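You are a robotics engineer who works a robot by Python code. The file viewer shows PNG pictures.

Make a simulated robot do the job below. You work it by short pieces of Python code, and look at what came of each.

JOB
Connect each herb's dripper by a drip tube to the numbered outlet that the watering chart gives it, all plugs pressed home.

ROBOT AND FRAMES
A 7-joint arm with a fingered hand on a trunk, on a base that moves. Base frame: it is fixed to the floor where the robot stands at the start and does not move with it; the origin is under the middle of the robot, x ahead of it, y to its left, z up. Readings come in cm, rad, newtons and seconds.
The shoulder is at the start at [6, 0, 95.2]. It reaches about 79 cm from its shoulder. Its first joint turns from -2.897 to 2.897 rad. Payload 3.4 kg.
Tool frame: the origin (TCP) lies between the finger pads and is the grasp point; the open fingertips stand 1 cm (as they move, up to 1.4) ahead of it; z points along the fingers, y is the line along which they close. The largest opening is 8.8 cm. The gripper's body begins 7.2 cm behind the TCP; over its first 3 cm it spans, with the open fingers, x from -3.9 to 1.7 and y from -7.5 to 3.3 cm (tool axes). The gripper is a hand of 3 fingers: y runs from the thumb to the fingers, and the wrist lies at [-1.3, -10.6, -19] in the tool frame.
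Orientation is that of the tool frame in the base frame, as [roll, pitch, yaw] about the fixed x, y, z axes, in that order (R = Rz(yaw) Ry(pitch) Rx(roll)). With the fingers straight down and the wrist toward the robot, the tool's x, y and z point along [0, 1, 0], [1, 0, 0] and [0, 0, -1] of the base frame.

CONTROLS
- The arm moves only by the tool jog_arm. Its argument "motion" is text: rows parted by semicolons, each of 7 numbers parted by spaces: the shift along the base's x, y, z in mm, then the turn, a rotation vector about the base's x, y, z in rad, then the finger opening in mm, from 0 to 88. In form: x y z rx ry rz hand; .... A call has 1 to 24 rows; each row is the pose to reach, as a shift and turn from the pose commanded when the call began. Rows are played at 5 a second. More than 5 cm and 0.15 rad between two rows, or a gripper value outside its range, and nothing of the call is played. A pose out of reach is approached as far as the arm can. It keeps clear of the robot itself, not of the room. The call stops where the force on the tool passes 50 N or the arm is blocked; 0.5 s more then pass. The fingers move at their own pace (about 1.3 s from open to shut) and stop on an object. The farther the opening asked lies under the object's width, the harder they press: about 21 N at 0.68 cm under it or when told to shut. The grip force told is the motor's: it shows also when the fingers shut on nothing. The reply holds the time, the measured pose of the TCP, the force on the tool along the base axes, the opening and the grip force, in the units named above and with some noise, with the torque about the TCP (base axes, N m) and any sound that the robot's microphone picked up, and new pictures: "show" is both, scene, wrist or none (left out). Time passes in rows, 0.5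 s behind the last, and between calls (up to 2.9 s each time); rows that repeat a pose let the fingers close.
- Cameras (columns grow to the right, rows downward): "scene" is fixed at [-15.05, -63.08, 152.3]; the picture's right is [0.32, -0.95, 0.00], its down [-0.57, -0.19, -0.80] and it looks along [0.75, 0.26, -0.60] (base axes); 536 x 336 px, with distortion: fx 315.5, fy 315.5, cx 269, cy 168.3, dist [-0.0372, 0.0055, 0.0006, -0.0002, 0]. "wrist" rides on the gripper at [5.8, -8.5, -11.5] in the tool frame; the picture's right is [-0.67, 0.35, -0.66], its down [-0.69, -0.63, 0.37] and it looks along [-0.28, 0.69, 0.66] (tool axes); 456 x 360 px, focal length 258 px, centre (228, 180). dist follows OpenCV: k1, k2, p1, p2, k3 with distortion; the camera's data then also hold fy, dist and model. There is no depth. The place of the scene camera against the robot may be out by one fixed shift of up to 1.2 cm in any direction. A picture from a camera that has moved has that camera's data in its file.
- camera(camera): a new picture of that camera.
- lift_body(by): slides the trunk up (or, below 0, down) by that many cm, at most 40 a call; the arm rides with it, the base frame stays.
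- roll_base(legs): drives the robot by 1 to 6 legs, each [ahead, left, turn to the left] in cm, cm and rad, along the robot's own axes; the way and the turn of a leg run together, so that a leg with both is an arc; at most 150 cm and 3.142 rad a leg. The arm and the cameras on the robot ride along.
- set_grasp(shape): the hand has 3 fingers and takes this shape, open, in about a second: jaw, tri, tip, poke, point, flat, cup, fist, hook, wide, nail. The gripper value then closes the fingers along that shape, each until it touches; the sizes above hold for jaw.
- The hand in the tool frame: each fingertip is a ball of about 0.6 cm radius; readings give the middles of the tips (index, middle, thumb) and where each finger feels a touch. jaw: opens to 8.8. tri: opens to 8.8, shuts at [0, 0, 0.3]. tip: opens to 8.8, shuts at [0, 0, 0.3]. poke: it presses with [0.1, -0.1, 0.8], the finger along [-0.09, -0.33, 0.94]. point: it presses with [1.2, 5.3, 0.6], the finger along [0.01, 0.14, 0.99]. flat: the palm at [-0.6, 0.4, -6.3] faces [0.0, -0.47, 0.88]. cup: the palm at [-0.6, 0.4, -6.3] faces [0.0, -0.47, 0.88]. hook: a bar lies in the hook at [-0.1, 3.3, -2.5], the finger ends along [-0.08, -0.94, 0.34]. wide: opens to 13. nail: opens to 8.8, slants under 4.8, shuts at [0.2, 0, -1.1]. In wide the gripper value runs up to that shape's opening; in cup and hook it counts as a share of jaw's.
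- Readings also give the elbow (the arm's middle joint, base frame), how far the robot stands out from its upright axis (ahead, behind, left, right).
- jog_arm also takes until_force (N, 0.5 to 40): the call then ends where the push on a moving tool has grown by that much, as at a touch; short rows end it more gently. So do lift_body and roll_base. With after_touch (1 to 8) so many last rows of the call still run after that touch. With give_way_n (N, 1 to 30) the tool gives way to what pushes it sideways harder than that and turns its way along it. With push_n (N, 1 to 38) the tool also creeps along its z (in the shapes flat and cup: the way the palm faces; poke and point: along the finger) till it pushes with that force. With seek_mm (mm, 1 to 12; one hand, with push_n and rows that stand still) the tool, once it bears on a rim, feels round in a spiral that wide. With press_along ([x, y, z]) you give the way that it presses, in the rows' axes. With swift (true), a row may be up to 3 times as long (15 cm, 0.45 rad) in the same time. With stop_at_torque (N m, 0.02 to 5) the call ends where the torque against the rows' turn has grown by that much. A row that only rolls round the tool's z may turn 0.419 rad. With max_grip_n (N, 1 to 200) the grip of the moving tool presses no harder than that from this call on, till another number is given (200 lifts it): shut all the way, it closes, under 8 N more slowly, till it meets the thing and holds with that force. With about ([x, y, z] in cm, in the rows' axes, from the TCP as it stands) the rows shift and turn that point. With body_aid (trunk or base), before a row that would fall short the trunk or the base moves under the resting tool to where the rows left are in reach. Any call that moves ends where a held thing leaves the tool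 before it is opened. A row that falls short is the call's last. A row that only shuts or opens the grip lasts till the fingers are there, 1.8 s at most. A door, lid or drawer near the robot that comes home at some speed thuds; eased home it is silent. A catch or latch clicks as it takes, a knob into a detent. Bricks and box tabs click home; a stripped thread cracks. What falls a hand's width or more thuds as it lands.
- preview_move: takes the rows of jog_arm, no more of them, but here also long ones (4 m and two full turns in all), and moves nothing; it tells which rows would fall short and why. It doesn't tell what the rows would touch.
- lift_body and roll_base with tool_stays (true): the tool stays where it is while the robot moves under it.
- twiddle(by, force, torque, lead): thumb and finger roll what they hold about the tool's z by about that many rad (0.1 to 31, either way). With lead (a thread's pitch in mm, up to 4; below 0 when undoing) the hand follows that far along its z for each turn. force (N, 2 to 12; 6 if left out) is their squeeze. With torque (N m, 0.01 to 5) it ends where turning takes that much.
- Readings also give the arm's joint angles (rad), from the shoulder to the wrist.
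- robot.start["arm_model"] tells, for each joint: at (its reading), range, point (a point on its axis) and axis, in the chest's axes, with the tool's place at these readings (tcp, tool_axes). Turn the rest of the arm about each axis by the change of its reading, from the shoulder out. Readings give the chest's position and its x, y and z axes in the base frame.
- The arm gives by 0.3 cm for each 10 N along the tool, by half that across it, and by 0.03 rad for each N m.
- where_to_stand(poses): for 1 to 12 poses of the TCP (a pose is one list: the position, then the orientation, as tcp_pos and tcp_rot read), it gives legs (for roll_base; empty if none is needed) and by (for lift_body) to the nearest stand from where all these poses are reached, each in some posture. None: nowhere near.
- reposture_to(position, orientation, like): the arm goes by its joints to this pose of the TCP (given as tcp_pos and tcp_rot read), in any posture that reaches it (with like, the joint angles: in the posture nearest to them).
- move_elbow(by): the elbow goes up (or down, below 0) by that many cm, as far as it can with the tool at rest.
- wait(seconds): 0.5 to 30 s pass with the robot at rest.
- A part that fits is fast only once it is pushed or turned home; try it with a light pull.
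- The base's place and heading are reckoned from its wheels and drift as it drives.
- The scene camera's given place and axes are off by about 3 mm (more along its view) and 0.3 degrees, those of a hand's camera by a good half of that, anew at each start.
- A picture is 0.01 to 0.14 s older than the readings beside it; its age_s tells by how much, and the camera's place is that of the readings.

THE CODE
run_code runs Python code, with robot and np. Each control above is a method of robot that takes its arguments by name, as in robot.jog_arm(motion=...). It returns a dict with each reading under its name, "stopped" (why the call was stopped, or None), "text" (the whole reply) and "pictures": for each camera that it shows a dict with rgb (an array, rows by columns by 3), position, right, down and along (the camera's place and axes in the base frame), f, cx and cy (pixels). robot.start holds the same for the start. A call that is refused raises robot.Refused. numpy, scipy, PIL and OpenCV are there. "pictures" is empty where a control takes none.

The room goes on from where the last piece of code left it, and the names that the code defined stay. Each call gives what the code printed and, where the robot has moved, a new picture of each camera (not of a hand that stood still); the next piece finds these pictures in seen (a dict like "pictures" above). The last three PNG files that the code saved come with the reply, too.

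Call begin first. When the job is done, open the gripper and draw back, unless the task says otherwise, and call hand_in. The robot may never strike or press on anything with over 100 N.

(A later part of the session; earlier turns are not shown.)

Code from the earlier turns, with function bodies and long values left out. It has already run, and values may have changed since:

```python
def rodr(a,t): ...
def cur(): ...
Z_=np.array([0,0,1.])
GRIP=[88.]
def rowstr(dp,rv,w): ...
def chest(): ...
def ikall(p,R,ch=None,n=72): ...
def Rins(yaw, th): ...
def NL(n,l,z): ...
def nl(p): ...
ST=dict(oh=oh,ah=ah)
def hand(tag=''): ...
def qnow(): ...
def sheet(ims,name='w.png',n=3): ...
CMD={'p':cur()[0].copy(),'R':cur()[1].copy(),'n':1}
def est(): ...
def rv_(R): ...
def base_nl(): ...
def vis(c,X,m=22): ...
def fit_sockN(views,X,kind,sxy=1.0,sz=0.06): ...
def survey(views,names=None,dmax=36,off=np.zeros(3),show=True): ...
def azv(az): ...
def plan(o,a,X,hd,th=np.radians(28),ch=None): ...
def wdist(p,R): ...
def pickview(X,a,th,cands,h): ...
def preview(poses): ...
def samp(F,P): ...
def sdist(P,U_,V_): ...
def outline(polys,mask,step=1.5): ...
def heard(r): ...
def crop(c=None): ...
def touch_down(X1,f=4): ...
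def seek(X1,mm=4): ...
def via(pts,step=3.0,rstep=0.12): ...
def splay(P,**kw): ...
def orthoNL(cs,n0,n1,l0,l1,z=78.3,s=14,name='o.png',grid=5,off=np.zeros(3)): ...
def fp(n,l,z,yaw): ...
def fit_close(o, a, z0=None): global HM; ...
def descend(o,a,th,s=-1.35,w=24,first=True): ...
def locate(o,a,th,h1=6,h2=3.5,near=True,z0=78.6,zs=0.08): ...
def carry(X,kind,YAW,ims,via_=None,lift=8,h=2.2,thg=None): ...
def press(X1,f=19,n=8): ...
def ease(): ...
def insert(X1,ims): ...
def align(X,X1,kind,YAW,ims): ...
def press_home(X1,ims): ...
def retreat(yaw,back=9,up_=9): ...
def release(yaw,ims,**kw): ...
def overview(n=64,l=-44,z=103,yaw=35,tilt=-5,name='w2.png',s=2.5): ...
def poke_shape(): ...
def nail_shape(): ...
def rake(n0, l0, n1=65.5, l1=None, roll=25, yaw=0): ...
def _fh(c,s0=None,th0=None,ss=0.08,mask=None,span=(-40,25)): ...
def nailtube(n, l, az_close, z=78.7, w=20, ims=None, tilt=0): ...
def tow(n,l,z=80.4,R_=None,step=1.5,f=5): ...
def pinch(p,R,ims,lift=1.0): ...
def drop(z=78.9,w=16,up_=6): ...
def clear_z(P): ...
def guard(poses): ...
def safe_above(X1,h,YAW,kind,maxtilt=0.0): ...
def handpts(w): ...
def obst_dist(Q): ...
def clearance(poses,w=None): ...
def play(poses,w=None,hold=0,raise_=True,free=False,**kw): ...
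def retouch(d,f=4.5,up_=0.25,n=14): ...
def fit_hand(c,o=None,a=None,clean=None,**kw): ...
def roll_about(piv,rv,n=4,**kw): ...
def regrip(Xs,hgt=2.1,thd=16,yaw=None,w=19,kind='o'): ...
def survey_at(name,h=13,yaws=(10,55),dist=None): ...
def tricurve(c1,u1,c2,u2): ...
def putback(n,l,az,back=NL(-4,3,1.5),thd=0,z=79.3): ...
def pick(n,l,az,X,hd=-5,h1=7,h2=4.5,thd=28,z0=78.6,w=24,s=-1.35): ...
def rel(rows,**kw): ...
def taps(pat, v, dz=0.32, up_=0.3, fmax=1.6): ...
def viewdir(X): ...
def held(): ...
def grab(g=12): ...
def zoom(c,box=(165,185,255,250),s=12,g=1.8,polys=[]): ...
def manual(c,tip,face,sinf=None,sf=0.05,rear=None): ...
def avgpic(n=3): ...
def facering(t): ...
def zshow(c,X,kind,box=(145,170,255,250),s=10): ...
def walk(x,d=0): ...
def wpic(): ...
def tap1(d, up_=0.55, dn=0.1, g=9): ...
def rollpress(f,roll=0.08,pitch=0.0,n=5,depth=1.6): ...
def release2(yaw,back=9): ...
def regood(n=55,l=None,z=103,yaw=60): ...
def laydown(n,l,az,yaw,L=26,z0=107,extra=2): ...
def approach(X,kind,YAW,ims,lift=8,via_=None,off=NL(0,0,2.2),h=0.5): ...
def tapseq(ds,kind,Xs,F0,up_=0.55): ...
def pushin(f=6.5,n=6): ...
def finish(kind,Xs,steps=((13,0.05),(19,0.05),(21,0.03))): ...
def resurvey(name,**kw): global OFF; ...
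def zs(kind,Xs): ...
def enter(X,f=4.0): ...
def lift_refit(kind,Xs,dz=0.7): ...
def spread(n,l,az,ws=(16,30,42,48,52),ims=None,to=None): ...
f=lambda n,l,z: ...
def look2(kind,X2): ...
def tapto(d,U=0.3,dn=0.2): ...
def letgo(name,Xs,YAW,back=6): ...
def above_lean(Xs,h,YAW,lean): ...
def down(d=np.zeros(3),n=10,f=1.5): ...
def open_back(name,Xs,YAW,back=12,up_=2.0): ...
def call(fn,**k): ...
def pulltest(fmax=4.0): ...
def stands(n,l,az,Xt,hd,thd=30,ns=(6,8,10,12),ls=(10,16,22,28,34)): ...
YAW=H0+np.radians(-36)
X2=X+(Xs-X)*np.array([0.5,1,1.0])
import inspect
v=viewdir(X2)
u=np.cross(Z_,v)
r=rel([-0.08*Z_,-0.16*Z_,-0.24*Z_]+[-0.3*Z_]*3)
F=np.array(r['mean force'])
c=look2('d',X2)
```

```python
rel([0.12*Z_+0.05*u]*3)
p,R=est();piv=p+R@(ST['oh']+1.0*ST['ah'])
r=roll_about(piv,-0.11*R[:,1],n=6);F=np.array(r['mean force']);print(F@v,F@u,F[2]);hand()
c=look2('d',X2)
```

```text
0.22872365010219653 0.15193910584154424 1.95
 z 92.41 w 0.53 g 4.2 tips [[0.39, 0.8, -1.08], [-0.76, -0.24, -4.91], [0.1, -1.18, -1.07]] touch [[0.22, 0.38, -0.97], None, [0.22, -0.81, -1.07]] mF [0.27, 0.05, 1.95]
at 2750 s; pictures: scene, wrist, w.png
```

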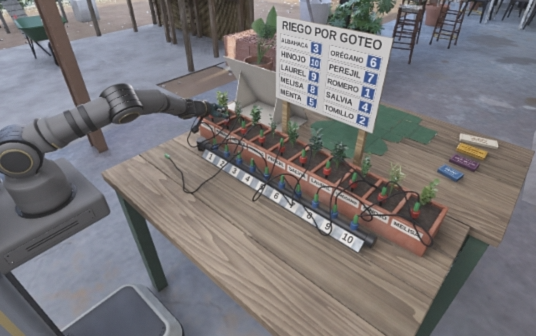

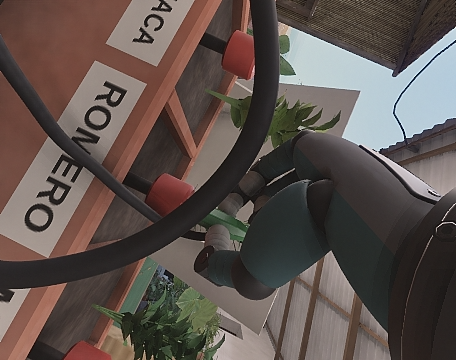

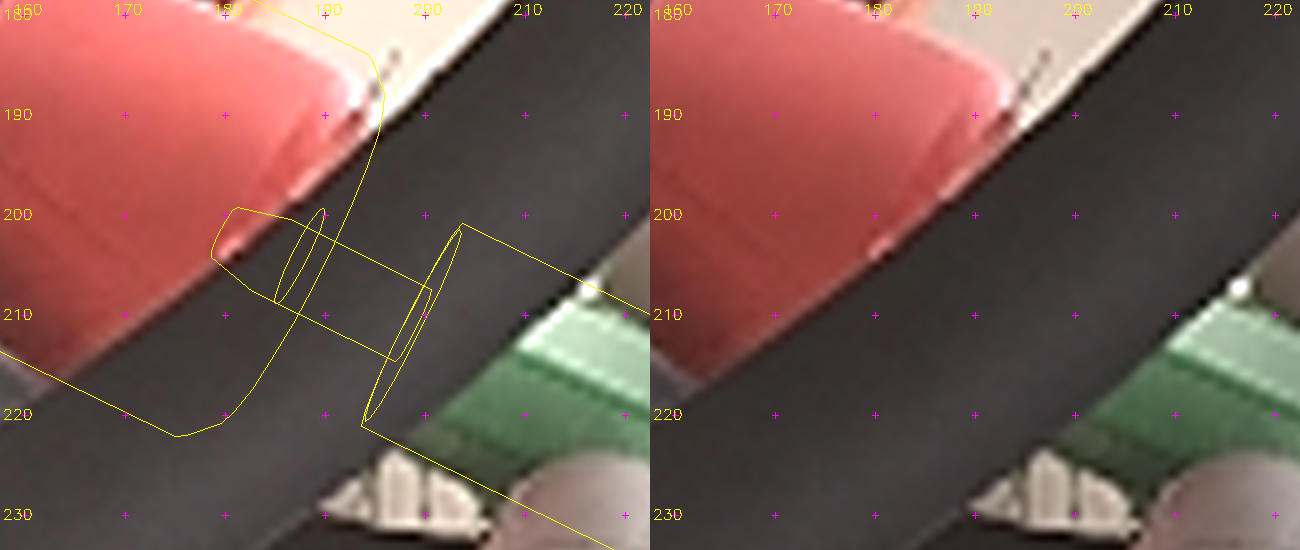

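```python
rel([0*Z_]*2,max_grip_n=13); ok=rollpress(6,0.0,pitch=0.0,depth=2.2,n=6); c=look2('d',X2)
```

```text
rollpress dz -0.15 F(h,y,z) 0.4 0.2 3.7 [] None
 z 92.27 w 0.43 g 21.4 tips [[0.29, 0.71, -0.99], [-0.64, -0.22, -4.92], [0.06, -1.12, -1.12]] touch [[0.37, 0.41, -1.06], None, [0.07, -0.82, -0.95]] mF [0.36, -0.22, 3.73]
at 2752 s; pictures: scene, wrist, w.png
```

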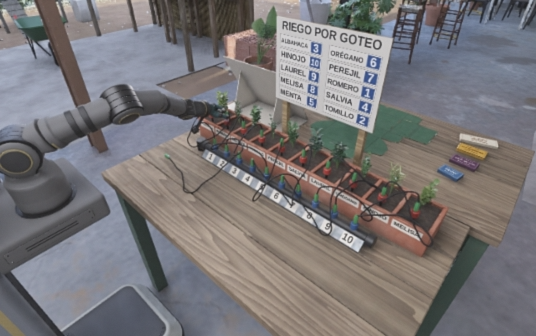

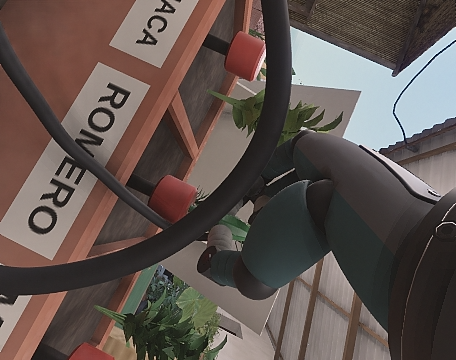

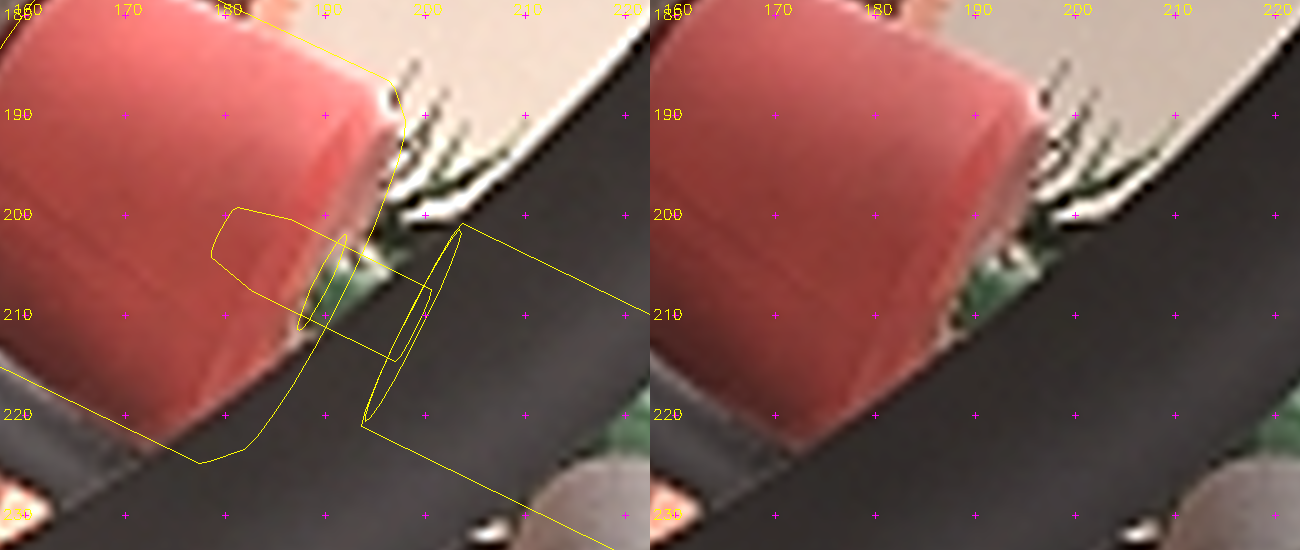

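```python
p,R=est();piv=X2.copy()
r=roll_about(piv,0.12*R[:,1],n=6);F=np.array(r['mean force']);print(F@v,F@u,F[2]);hand()
c=avgpic(3);sheet([zshow(c,X2,'d',box=(160,175,255,250),s=7),zoom(c,(160,175,255,250),7,1.5)],n=2)
```

```text
0.2624983739361242 1.52535064941832 4.89
 z 92.07 w 0.42 g 20.7 tips [[0.29, 0.71, -0.99], [-0.64, -0.22, -4.92], [-0.03, -1.06, -1.18]] touch [[0.28, 0.4, -1.03], None, [0.04, -0.72, -1.04]] mF [0.84, 1.3, 4.89]
at 2754 s; pictures: scene, wrist, w.png
```

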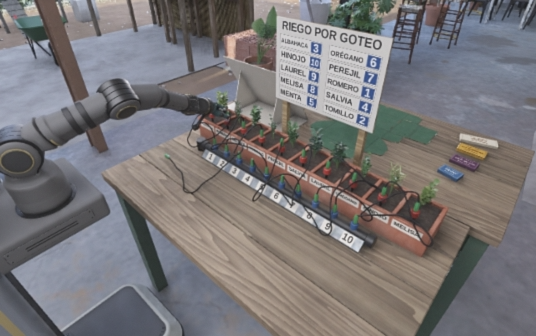

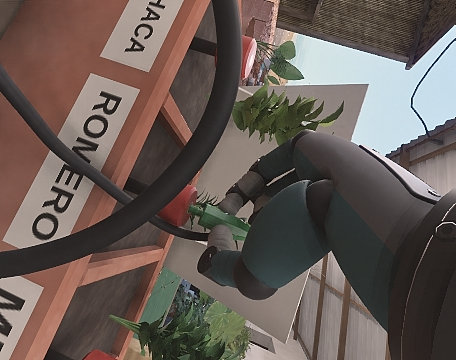

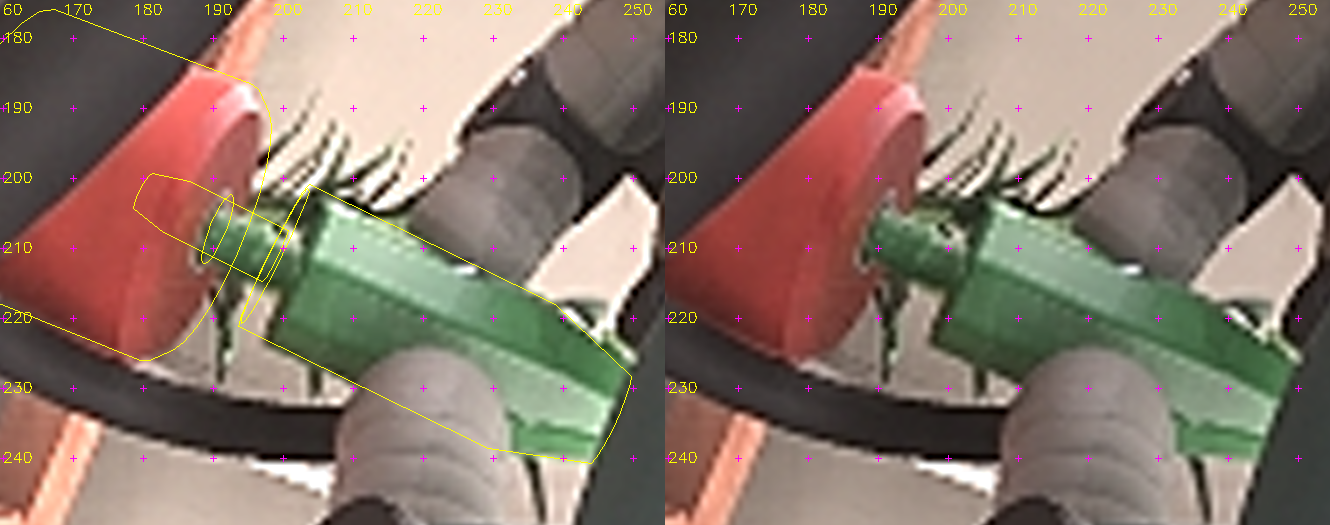

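```python
ok=rollpress(8,0.06,pitch=-0.14,depth=2.0,n=7)
c=avgpic(3);sheet([zshow(c,X2,'d',box=(160,175,255,250),s=7),zoom(c,(160,175,255,250),7,1.5)],n=2)
```

```text
Traceback (most recent call last):
  File "code195", line 3, in rollpress
    r=roll_about(piv,roll*h+pitch*y,n=n,push_n=f,press_along=[0,0,-1],max_grip_n=200);F=np.array(r['mean force'])
  File "code151", line 6, in roll_about
    return play(P,hold=2,free=True,raise_=False,**kw)
  File "code134", line 29, in play
    return _play0(poses,w,hold,raise_,**kw)
  File "code57", line 28, in play
    if bad: raise Halt([l for l in r['text'].split('\n') if 'out of reach' in l])
            ^^^^^^^^^^^^^^^^^^^^^^^^^^^^^^^^^^^^^^^^^^^^^^^^^^^^^^^^^^^^^^^^^^^^^
Halt: ['out of reach, approached as far as the arm can: row 7 (row 7: joint 5 at its end (1 is at the shoulder); short by 0.0 cm and 0.0 rad)']
at 2756 s; pictures: scene, wrist
```

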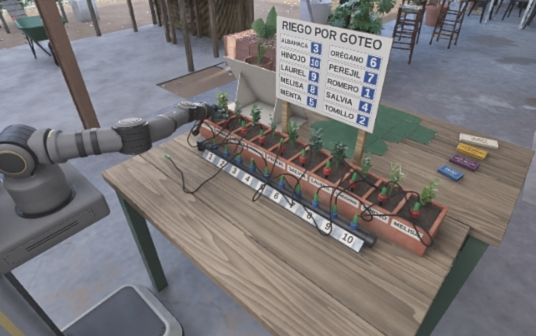

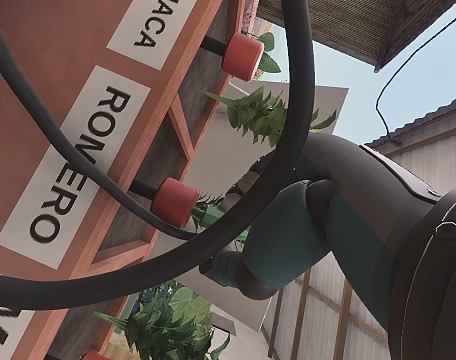

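```python
print(qnow(),[ (j['range']) for j in robot.start['arm_model']['joints']] if 'joints' in robot.start['arm_model'] else robot.start['arm_model'])
r=robot.wait(seconds=0.5);print(r['text'])
c=avgpic(3);sheet([zshow(c,X2,'d',box=(160,175,255,250),s=7),zoom(c,(160,175,255,250),7,1.5)],n=2)
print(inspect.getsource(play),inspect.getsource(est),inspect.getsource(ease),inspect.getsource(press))
```

```text
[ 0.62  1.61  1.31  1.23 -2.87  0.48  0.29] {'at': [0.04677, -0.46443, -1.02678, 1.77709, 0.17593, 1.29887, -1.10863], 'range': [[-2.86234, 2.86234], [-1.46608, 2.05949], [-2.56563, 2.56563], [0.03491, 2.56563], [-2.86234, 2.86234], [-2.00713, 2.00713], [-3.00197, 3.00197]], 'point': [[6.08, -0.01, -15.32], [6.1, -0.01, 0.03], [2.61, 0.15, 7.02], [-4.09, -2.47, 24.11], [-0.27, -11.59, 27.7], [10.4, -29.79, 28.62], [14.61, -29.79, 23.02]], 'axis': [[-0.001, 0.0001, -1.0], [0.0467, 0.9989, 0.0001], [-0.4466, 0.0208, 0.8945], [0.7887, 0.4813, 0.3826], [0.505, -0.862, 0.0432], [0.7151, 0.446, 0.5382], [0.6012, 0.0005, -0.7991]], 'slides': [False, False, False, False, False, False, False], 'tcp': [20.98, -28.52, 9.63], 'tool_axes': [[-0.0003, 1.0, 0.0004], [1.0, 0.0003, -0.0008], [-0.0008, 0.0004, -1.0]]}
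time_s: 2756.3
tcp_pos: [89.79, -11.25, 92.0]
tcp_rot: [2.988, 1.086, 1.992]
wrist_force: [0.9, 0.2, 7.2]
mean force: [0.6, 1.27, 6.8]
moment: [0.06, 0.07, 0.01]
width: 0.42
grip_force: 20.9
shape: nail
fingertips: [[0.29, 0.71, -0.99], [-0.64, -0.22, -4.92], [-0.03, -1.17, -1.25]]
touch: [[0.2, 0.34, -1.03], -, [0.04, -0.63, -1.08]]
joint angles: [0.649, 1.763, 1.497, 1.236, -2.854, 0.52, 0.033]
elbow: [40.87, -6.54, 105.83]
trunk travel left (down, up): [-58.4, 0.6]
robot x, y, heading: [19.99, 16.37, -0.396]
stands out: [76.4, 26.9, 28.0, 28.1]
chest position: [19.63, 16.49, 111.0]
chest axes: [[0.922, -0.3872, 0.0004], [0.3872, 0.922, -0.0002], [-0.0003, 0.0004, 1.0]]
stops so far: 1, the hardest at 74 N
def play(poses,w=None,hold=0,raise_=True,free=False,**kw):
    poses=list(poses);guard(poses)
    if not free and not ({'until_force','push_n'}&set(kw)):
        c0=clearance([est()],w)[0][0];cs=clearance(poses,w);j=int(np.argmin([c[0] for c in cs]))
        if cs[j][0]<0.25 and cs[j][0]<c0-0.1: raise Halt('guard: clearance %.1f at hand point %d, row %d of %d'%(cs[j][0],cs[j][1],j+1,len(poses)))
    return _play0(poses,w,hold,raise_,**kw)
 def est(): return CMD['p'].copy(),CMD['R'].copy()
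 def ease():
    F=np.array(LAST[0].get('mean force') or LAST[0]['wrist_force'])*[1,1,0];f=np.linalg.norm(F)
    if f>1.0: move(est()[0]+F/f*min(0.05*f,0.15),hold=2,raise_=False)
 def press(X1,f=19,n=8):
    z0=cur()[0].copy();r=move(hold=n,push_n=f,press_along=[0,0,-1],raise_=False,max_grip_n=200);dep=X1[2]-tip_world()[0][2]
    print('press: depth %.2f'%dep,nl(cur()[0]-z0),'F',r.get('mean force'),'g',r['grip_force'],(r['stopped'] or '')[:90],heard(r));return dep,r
at 2756 s; pictures: scene, wrist, w.png
```

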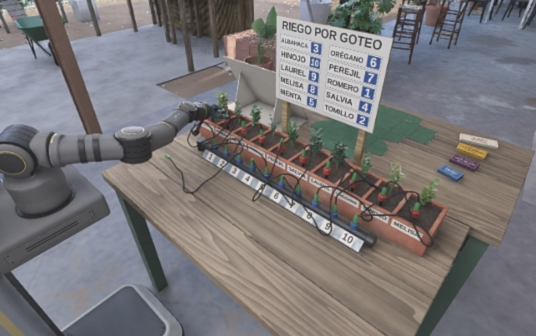

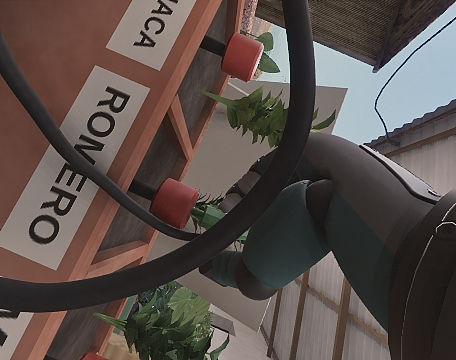

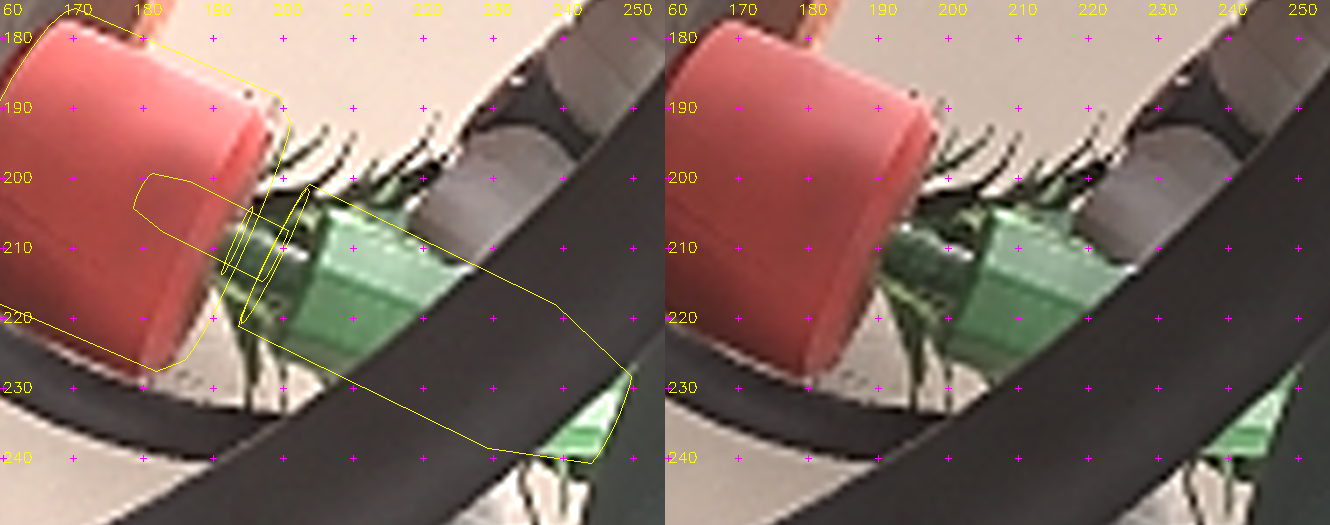

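```python
def press0(f,n=8,d=np.zeros(3)):
    z0=cur()[0].copy()
    r=call('jog_arm',motion=';'.join([rowstr(d,np.zeros(3),GRIP[0])]*n),push_n=f,press_along=[0,0,-1],max_grip_n=200)
    pm,Rm=cur();CMD.update(p=pm.copy(),R=Rm.copy(),n=1)
    print('press0',nl(pm-z0),'F',r.get('mean force'),heard(r),r['stopped'],[l for l in r['text'].split('\n') if 'reach' in l],r['joint angles']);hand();return r
r=press0(14,7)
c=avgpic(3);sheet([zoom(c,(160,175,255,250),9,1.5)])
```

```text
press0 [ 0.   -0.01  0.  ] F None [] None ['out of reach, approached as far as the arm can: row 1 (row 1: joint 5 at its end (1 is at the shoulder); short by 0.0 cm and 0.0 rad)'] [0.653, 1.794, 1.536, 1.236, -2.859, 0.527, -0.014]
 z 92.01 w 0.42 g 20.8 tips [[0.29, 0.71, -0.99], [-0.64, -0.22, -4.92], [-0.03, -1.17, -1.25]] touch [[0.26, 0.35, -0.98], None, [-0.01, -0.74, -1.13]] mF None
at 2757 s; pictures: scene, wrist, w.png
```

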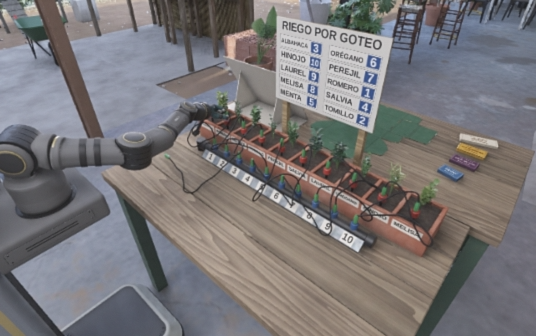

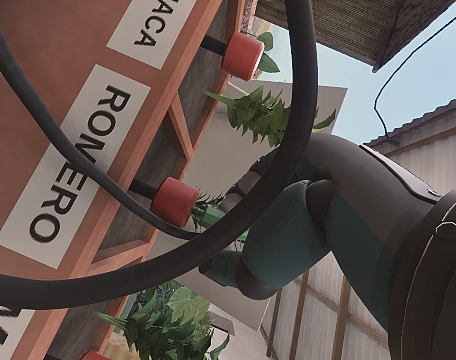

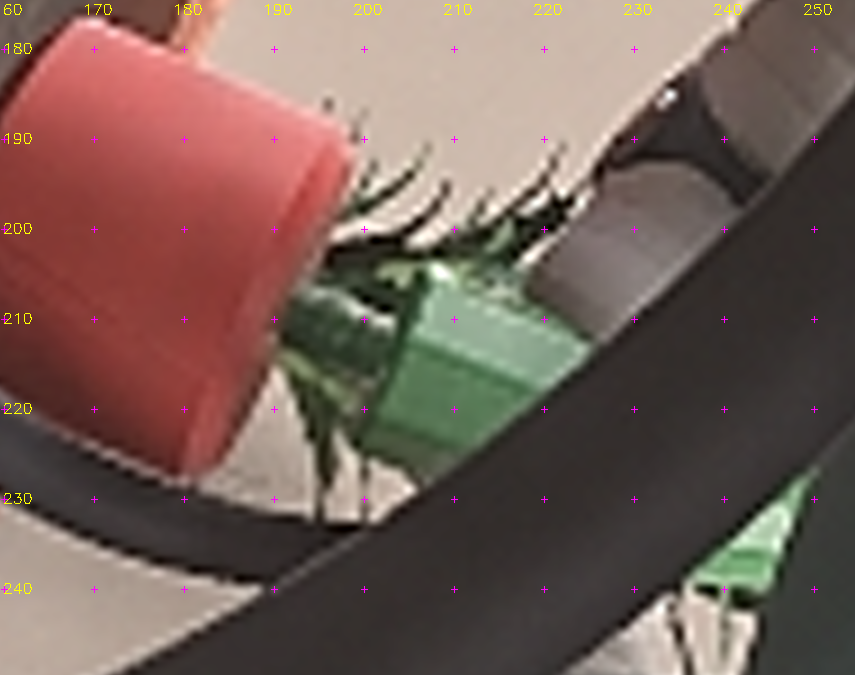

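```python
import types
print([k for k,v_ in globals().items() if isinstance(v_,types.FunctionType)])
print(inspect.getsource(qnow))
print(robot.preview_move(motion='0 0 -10 0 0 0 0')['text'])
```

```text
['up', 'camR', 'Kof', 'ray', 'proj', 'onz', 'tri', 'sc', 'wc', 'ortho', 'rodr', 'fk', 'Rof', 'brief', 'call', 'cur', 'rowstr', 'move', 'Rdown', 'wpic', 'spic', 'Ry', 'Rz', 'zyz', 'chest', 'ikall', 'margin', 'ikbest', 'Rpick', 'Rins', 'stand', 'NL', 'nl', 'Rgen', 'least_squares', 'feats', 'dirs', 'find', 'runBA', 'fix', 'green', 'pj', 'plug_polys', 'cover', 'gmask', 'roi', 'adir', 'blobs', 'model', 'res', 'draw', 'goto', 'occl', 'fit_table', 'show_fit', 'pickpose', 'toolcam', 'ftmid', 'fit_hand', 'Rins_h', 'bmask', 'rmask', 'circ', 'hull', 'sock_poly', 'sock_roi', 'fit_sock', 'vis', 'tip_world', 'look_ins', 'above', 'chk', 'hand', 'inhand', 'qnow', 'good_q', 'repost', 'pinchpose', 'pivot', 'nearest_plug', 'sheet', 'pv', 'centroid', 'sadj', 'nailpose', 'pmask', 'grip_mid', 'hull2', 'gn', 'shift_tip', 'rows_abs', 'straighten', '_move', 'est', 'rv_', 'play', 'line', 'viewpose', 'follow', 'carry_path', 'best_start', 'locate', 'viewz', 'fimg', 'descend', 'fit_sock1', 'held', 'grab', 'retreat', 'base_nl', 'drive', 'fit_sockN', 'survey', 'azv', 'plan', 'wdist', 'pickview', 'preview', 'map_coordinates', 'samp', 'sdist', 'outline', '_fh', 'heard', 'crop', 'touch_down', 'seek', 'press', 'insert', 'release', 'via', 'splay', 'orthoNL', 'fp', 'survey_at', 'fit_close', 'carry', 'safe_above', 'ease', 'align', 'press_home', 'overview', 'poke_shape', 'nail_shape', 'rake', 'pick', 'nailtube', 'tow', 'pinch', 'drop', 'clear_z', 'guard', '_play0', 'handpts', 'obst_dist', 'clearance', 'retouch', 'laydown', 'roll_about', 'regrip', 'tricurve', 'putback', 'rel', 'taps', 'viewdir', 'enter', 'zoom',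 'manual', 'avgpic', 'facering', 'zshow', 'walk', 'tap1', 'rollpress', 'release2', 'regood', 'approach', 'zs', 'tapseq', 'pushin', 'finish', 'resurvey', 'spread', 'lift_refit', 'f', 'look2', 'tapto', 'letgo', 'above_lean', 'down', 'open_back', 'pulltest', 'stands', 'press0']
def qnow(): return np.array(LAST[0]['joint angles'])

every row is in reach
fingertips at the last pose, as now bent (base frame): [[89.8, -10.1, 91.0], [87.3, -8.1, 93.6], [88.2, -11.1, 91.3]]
at 2757 s; pictures: scene, wrist
```

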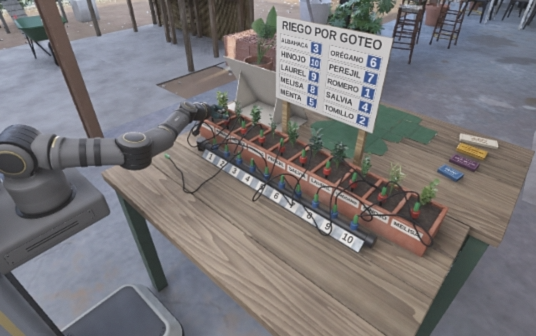

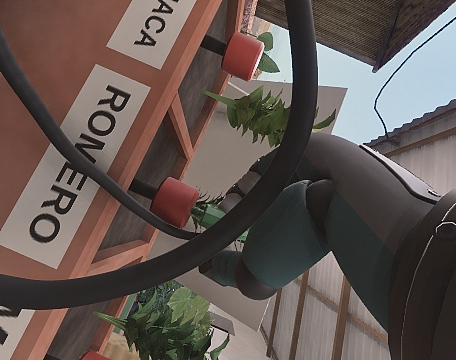

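```python
p,R=cur();cp,cR=chest();q0=qnow()
for dz in (0,-3,-6,-10):
    Q,EL,d=ikall(p,R,(cp+dz*Z_,cR),n=36)
    m=(Q[:,1]>0)&(Q[:,5]>0)&(np.abs(Q[:,2]-1.2)<1.0)
    print('dz',dz,'d %.1f'%d)
    for q,e in zip(Q[m],EL[m]): print('  ',q.round(2),nl(e).round(0))
```

```text
dz 0 d 50.6
   [0.19 1.13 0.36 1.24 3.09 0.41 1.63] [ 43.  19. 119.]
   [ 0.3   1.18  0.54  1.24 -3.13  0.41  1.39] [ 42.  17. 118.]
   [ 0.4   1.24  0.71  1.24 -3.07  0.42  1.16] [ 42.  15. 117.]
   [ 0.48  1.32  0.87  1.24 -3.01  0.43  0.94] [ 42.  13. 115.]
   [ 0.54  1.41  1.02  1.24 -2.96  0.44  0.72] [ 42.  12. 113.]
   [ 0.59  1.51  1.16  1.24 -2.92  0.46  0.51] [ 41.  11. 111.]
   [ 0.63  1.61  1.3   1.24 -2.89  0.48  0.31] [ 41.  10. 109.]
   [ 0.65  1.72  1.43  1.24 -2.87  0.51  0.12] [ 40.  10. 107.]
   [ 0.66  1.83  1.57  1.24 -2.86  0.53 -0.06] [ 40.  10. 104.]
   [ 0.65  1.93  1.71  1.24 -2.86  0.56 -0.23] [ 39.  11. 102.]
   [ 0.63  2.04  1.85  1.24 -2.87  0.58 -0.4 ] [ 39.  12. 100.]
   [ 0.58  2.14  2.01  1.24 -2.88  0.61 -0.56] [39. 13. 98.]
   [ 0.51  2.24  2.19  1.24 -2.9   0.63 -0.71] [38. 15. 96.]
dz -3 d 50.1
   [0.21 1.05 0.38 1.27 3.13 0.37 1.59] [ 42.  19. 118.]
   [ 0.32  1.11  0.57  1.27 -3.05  0.38  1.33] [ 42.  17. 117.]
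   [ 0.42  1.17  0.75  1.27 -2.97  0.39  1.08] [ 42.  15. 116.]
   [ 0.5   1.26  0.91  1.27 -2.89  0.41  0.84] [ 41.  13. 114.]
   [ 0.57  1.35  1.06  1.27 -2.84  0.44  0.61] [ 41.  11. 112.]
   [ 0.61  1.45  1.2   1.27 -2.8   0.47  0.41] [ 41.  10. 110.]
   [ 0.65  1.56  1.34  1.27 -2.77  0.5   0.21] [ 41.  10. 108.]
   [ 0.67  1.67  1.47  1.27 -2.76  0.54  0.04] [ 40.   9. 105.]
   [ 0.67  1.78  1.6   1.27 -2.77  0.57 -0.13] [ 40.  10. 103.]
   [ 0.66  1.89  1.74  1.27 -2.78  0.6  -0.29] [ 40.  10. 100.]
   [ 0.63  2.    1.88  1.27 -2.8   0.64 -0.45] [39. 11. 98.]
   [ 0.58  2.1   2.04  1.27 -2.83  0.67 -0.59] [39. 13. 96.]
dz -6 d 49.7
   [ 0.22  0.98  0.4   1.3  -3.09  0.33  1.54] [ 41.  19. 117.]
   [ 0.34  1.04  0.6   1.3  -2.96  0.34  1.24] [ 41.  17. 116.]
   [ 0.44  1.11  0.78  1.3  -2.85  0.36  0.97] [ 41.  14. 114.]
   [ 0.52  1.2   0.94  1.3  -2.76  0.39  0.72] [ 41.  13. 113.]
   [ 0.59  1.29  1.1   1.3  -2.71  0.43  0.5 ] [ 41.  11. 111.]
   [ 0.63  1.4   1.24  1.3  -2.67  0.48  0.3 ] [ 41.  10. 108.]
   [ 0.66  1.51  1.37  1.3  -2.66  0.52  0.12] [ 40.   9. 106.]
   [ 0.68  1.62  1.51  1.3  -2.66  0.56 -0.04] [ 40.   9. 104.]
   [ 0.68  1.74  1.64  1.3  -2.68  0.61 -0.2 ] [ 40.   9. 101.]
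   [ 0.66  1.85  1.78  1.3  -2.7   0.65 -0.35] [40. 10. 99.]
   [ 0.63  1.96  1.92  1.3  -2.74  0.69 -0.49] [40. 11. 96.]
   [ 0.58  2.06  2.07  1.3  -2.78  0.73 -0.63] [39. 12. 94.]
dz -10 d 49.6
   [0.1  0.86 0.21 1.31 3.07 0.25 1.82] [ 40.  21. 115.]
   [ 0.24  0.9   0.43  1.31 -2.98  0.26  1.44] [ 40.  19. 115.]
   [ 0.37  0.96  0.64  1.31 -2.79  0.28  1.09] [ 40.  16. 114.]
   [ 0.47  1.04  0.82  1.31 -2.65  0.32  0.79] [ 40.  14. 112.]
   [ 0.55  1.13  0.99  1.31 -2.56  0.37  0.55] [ 40.  13. 111.]
   [ 0.61  1.23  1.15  1.31 -2.52  0.43  0.34] [ 40.  11. 109.]
   [ 0.65  1.33  1.29  1.31 -2.5   0.49  0.16] [ 40.  10. 106.]
   [ 0.67  1.45  1.43  1.31 -2.51  0.55  0.  ] [ 40.   9. 104.]
   [ 0.68  1.56  1.56  1.31 -2.53  0.6  -0.14] [ 40.   9. 101.]
   [ 0.68  1.67  1.69  1.31 -2.57  0.66 -0.28] [40.  9. 99.]
   [ 0.65  1.79  1.83  1.31 -2.61  0.71 -0.41] [40. 10. 96.]
   [ 0.62  1.9   1.97  1.31 -2.66  0.75 -0.54] [40. 11. 94.]
   [ 0.56  2.    2.12  1.31 -2.72  0.8  -0.66] [40. 12. 92.]
at 2757 s; pictures: none, as the robot has not moved
```

```python
p0=cur()[0]
for i in range(2):
    r=call('lift_body',by=-2.5,tool_stays=True);print(r['stopped'],nl(cur()[0]-p0),r['wrist_force'],r['joint angles'],r['elbow'],heard(r))
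pm,Rm=cur();CMD.update(p=pm.copy(),R=Rm.copy(),n=1);hand()
c=avgpic(3);sheet([zoom(c,(160,175,255,250),9,1.5)])
```

```text
None [ 0.01 -0.04  0.01] [0.8, 2.2, 5.6] [0.663, 1.808, 1.621, 1.265, -2.789, 0.572, -0.143] [40.95, -6.58, 102.81] []
None [-0.03  0.15 -0.03] [1.1, 0.7, 5.1] [0.67, 1.744, 1.625, 1.29, -2.705, 0.599, -0.171] [40.47, -6.76, 101.74] []
 z 91.98 w 0.44 g 21.3 tips [[0.29, 0.71, -0.99], [-0.64, -0.22, -4.92], [-0.03, -1.17, -1.25]] touch [[0.29, 0.49, -1.03], None, [0.0, -0.67, -1.08]] mF None
at 2760 s; pictures: scene, wrist, w.png
```

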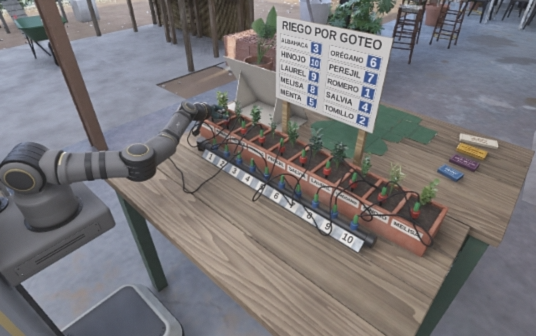

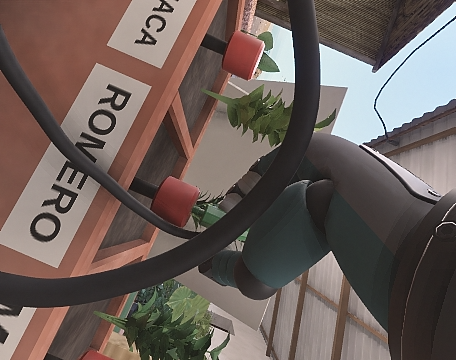

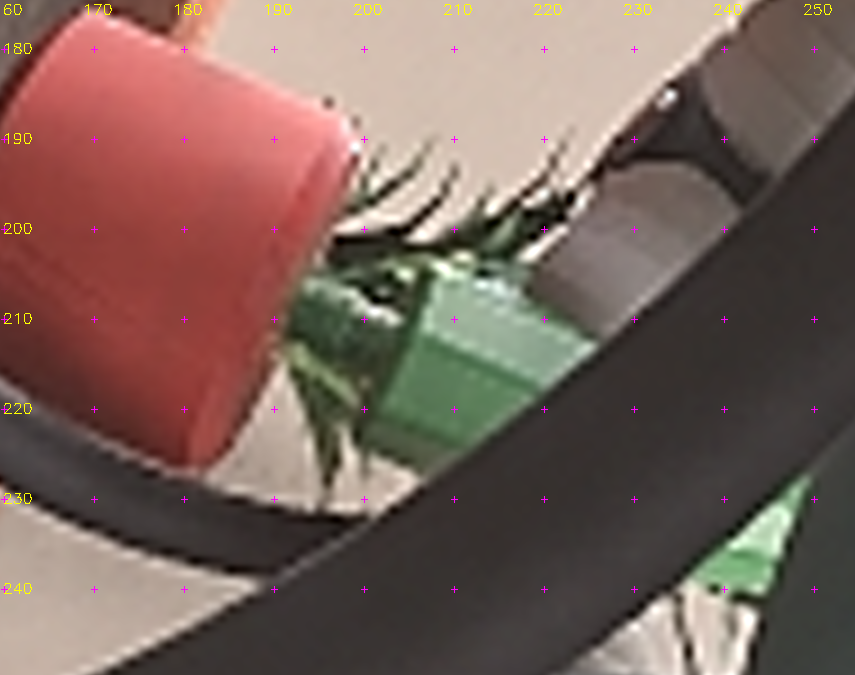

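```python
ok=rollpress(13,0.03,pitch=0.02,depth=1.8,n=6);print(qnow())
c=avgpic(3);sheet([zoom(c,(160,175,255,250),9,1.5)])
```

```text
rollpress dz -0.05 F(h,y,z) 0.3 3.0 12.5 [] None
 z 91.93 w 0.45 g 21.3 tips [[0.29, 0.71, -0.99], [-0.64, -0.22, -4.92], [-0.16, -0.93, -1.2]] touch [[0.25, 0.49, -1.03], None, [-0.11, -0.7, -1.06]] mF [2.72, 1.36, 12.49]
[ 0.68  1.76  1.63  1.29 -2.71  0.58 -0.15]
at 2762 s; pictures: scene, wrist, w.png
```

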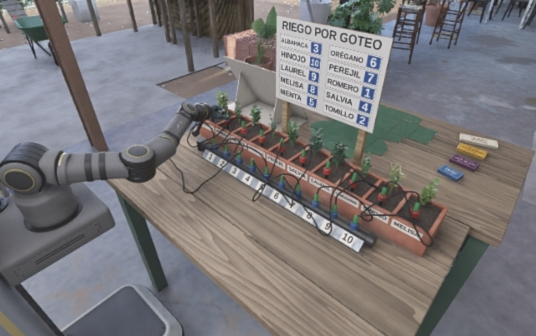

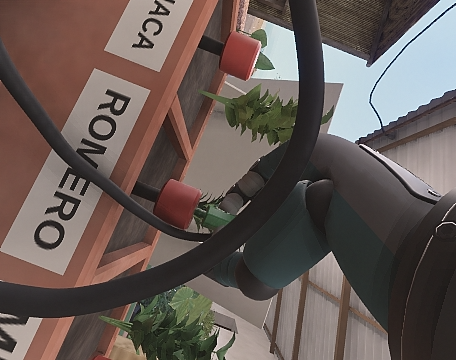

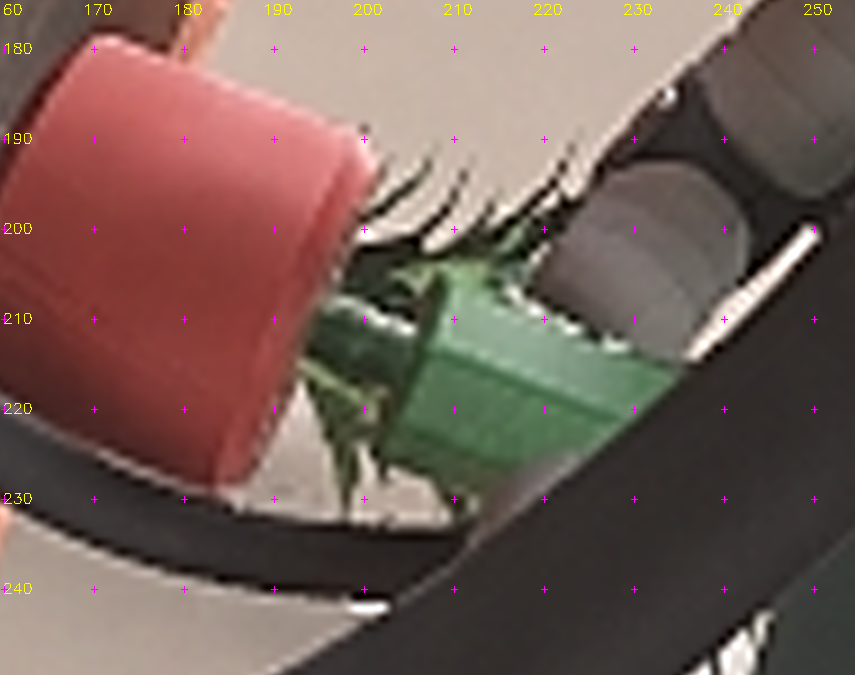

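```python
p,R=cur();y=R[:,1]*[1,1,0];y/=np.linalg.norm(y);hh=np.cross(y,Z_)
for ro in (0,0.1,0.2):
    Q,EL,d=ikall(p,rodr(hh,ro)@R,n=72);j=np.argmin(np.abs(Q-qnow()).sum(1));print(ro,Q[j].round(2))
ok=rollpress(11,0.10,pitch=0.0,depth=2.2,n=7);print(qnow())
c=avgpic(3);sheet([zoom(c,(160,175,255,250),9,1.5)])
```

```text
0 [ 0.68  1.75  1.63  1.3  -2.72  0.58 -0.13]
0.1 [ 0.71  1.84  1.68  1.32 -2.84  0.53 -0.05]
0.2 [ 0.71  1.97  1.79  1.34 -2.96  0.49 -0.07]
rollpress dz -0.04 F(h,y,z) -0.8 3.3 10.4 [] None
 z 91.89 w 0.45 g 20.8 tips [[0.29, 0.71, -0.99], [-0.64, -0.22, -4.92], [-0.16, -0.95, -1.17]] touch [[0.17, 0.5, -0.96], None, [-0.03, -0.67, -1.16]] mF [2.37, 2.36, 10.43]
[ 0.71  1.83  1.68  1.32 -2.83  0.54 -0.06]
at 2764 s; pictures: scene, wrist, w.png
```

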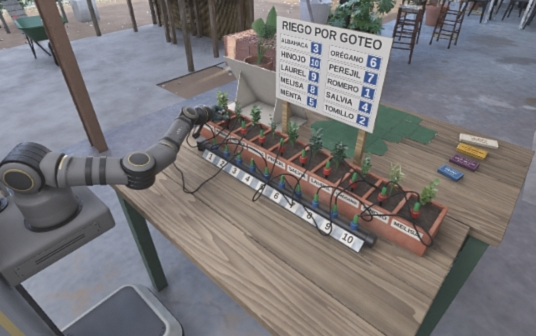

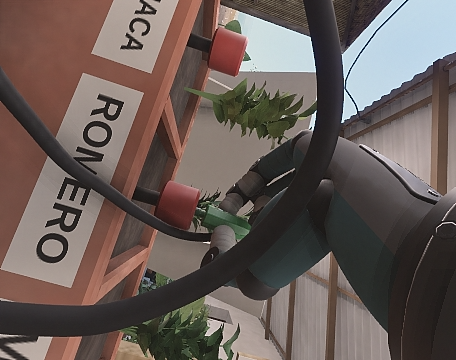

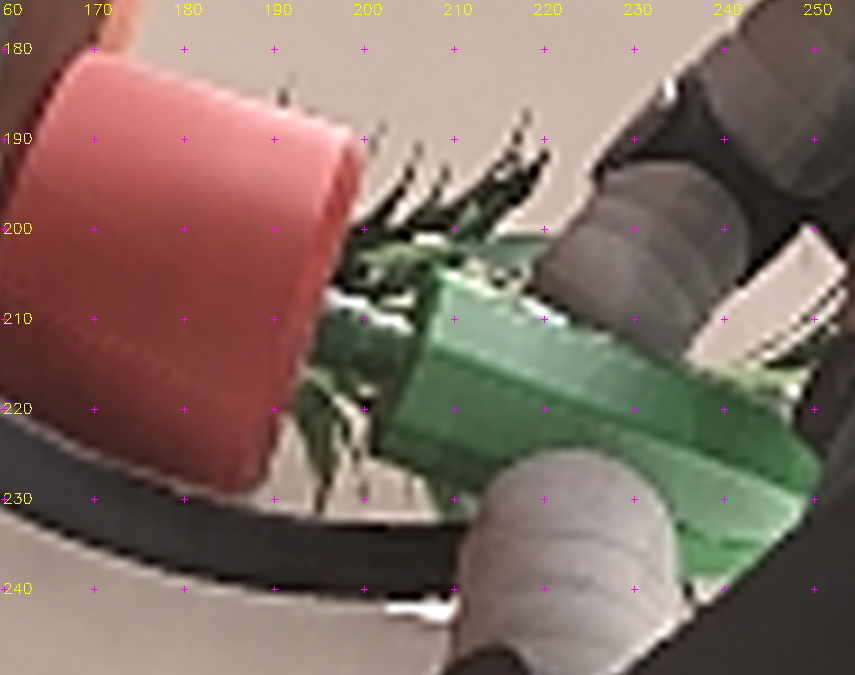

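```python
p0=cur()[0]
r=call('lift_body',by=-3,tool_stays=True);print(r['stopped'],nl(cur()[0]-p0),r['wrist_force'],r['joint angles'],r['elbow'],heard(r))
pm,Rm=cur();CMD.update(p=pm.copy(),R=Rm.copy(),n=1)
r=rel([0*Z_]*2);print(r['mean force']);ease()
r=press0(18,7)
c=avgpic(3);sheet([zoom(c,(160,175,255,250),9,1.5)])
```

```text
None [-0.01  0.02  0.  ] [1.8, 1.2, 8.5] [0.717, 1.768, 1.684, 1.344, -2.751, 0.56, -0.087] [39.72, -7.29, 98.47] []
[1.55, 1.98, 8.47]
  [sound] (2768.1, ['heard: snap'])
press0 [ 0.05  0.07 -0.5 ] F [1.72, 1.5, 12.19] ['heard: snap'] None [] [0.716, 1.782, 1.682, 1.34, -2.773, 0.555, -0.079]
 z 91.39 w 0.44 g 21.4 tips [[0.29, 0.71, -0.99], [-0.64, -0.22, -4.92], [-0.25, -1.03, -1.22]] touch [[0.22, 0.42, -0.99], None, [0.0, -0.62, -1.13]] mF [1.72, 1.5, 12.19]
at 2768 s; pictures: scene, wrist, w.png
```

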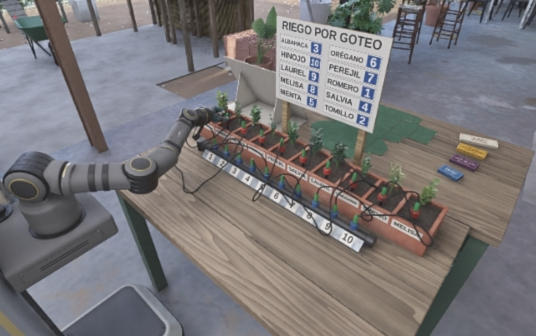

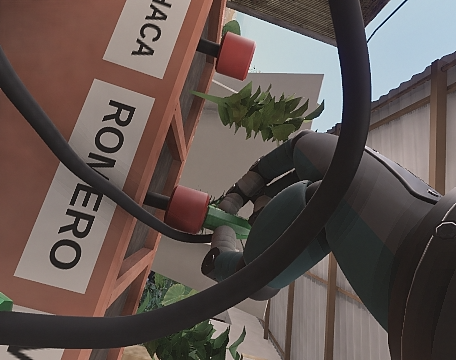

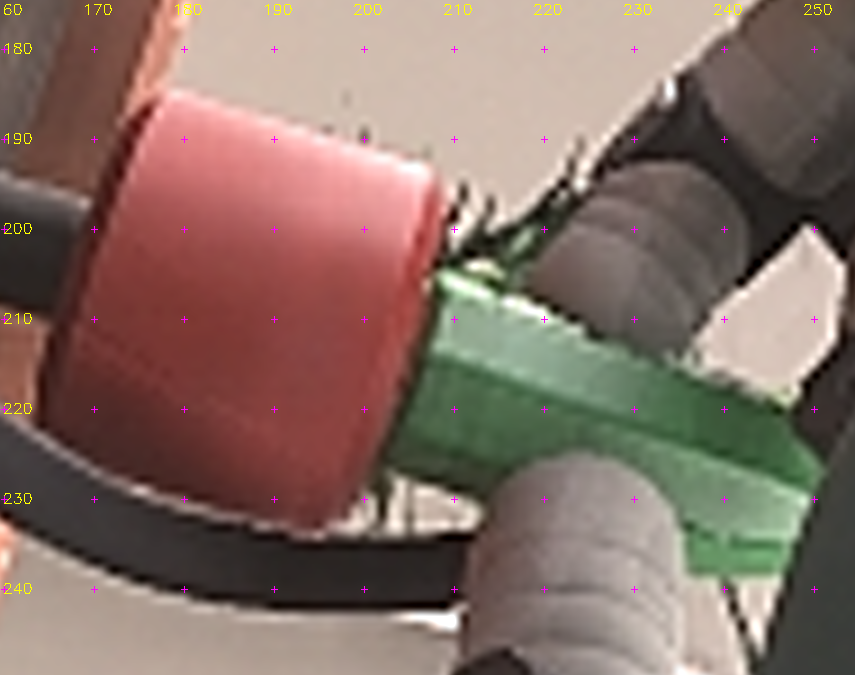

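```python
r=press0(17,4)
open_back('d2',X2,YAW,back=6,up_=2.5);print(qnow())
```

```text
press0 [-0.24  0.07 -0.1 ] F [2.09, 1.72, 14.88] [] None [] [0.716, 1.784, 1.682, 1.34, -2.779, 0.553, -0.075]
 z 91.29 w 0.44 g 21.6 tips [[0.29, 0.71, -0.99], [-0.64, -0.22, -4.92], [-0.36, -1.03, -1.21]] touch [[0.13, 0.51, -1.0], None, [-0.07, -0.61, -1.06]] mF [2.09, 1.72, 14.88]
open 2.26 [None, [-0.93, 0.3, -2.02], None] [-1.63, 2.26, 1.19] []
retreat F [-0.07, 0.23, -0.1] [] None
[ 0.8   1.73  1.65  1.63 -2.81  0.75  0.05]
at 2774 s; pictures: scene, wrist
```

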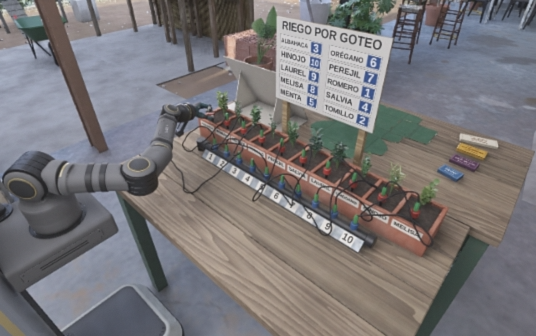

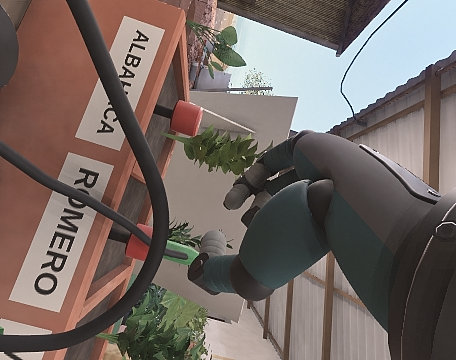

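```python
p,R=est();h=np.array([np.cos(YAW),np.sin(YAW),0])
R2=Rins(YAW,np.radians(38))
r=play(via([(p-4*h+1.5*Z_,rodr(R[:,1],0.06)@R),(p-7*h+8*Z_,R2),(p-7*h+14*Z_,R2)],step=1.0),until_force=4,hold=2,raise_=False);print(r['stopped'],r.get('mean force'),qnow(),nl(cur()[0]))
```

```text
None [0.5, -0.13, 0.25] [ 0.69  1.35  1.9   1.57 -2.1   1.15 -0.26] [ 76.52  31.43 107.52]
at 2782 s; pictures: scene, wrist
```

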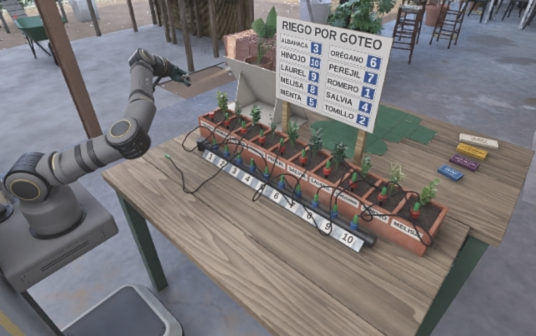

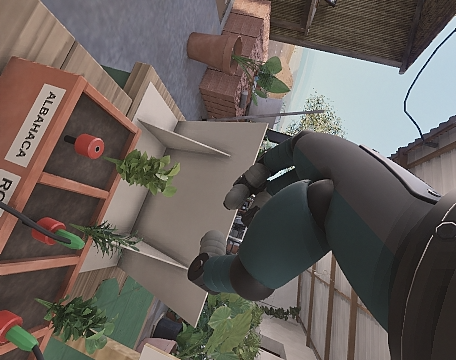

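```python
r=call('lift_body',by=8);pm,Rm=cur();CMD.update(p=pm.copy(),R=Rm.copy(),n=1);print(r['stopped'],nl(pm),r['trunk travel left (down, up)'])
```

```text
None [ 76.45  31.49 115.42] [-58.4, 0.6]
at 2783 s; pictures: scene, wrist
```

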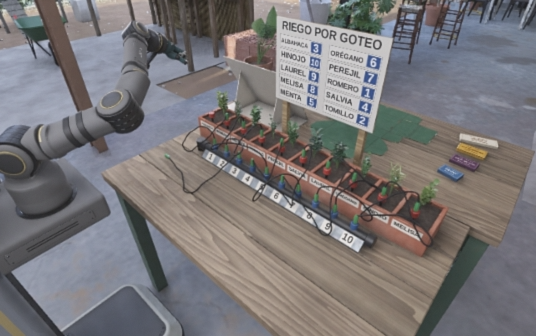

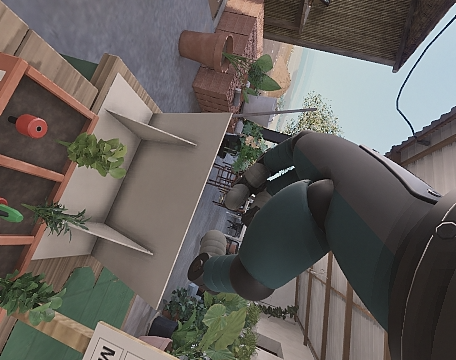

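```python
X1=NL(86.33,34.46,90.35)
stands(62.9,37.5,80,X1,-36,ns=(8,10,12),ls=(20,24,28,32,36))
stands(62.9,37.5,80,X1,-15,ns=(8,10,12),ls=(20,24,28,32,36))
print(base_nl())
```

```text
8 ['34.0/41.9/59.3', '33.9/41.2/58.7', '34.3/40.9/58.3', '35.1/41.0/58.1', '36.3/41.4/58.3']
10 ['32.2/40.1/57.4', '32.0/39.4/56.7', '32.4/39.1/56.3', '33.2/39.2/56.1', '34.5/39.7/56.3']
12 ['30.3/38.4/55.4', '30.1/37.6/54.7', '30.5/37.3/54.3', '31.4/37.4/54.1', '32.8/37.9/54.3']
8 ['34.0/41.9/60.4', '33.9/41.2/60.1', '34.3/40.9/60.0', '35.1/41.0/60.2', '36.3/41.4/60.7']
10 ['32.2/40.1/58.4', '32.0/39.4/58.1', '32.4/39.1/58.0', '33.2/39.2/58.2', '34.5/39.7/58.7']
12 ['30.3/38.4/56.4', '30.1/37.6/56.1', '30.5/37.3/56.0', '31.4/37.4/56.2', '32.8/37.9/56.7']
(array([12.15, 22.81]), -0.396)
at 2783 s; pictures: none, as the robot has not moved
```

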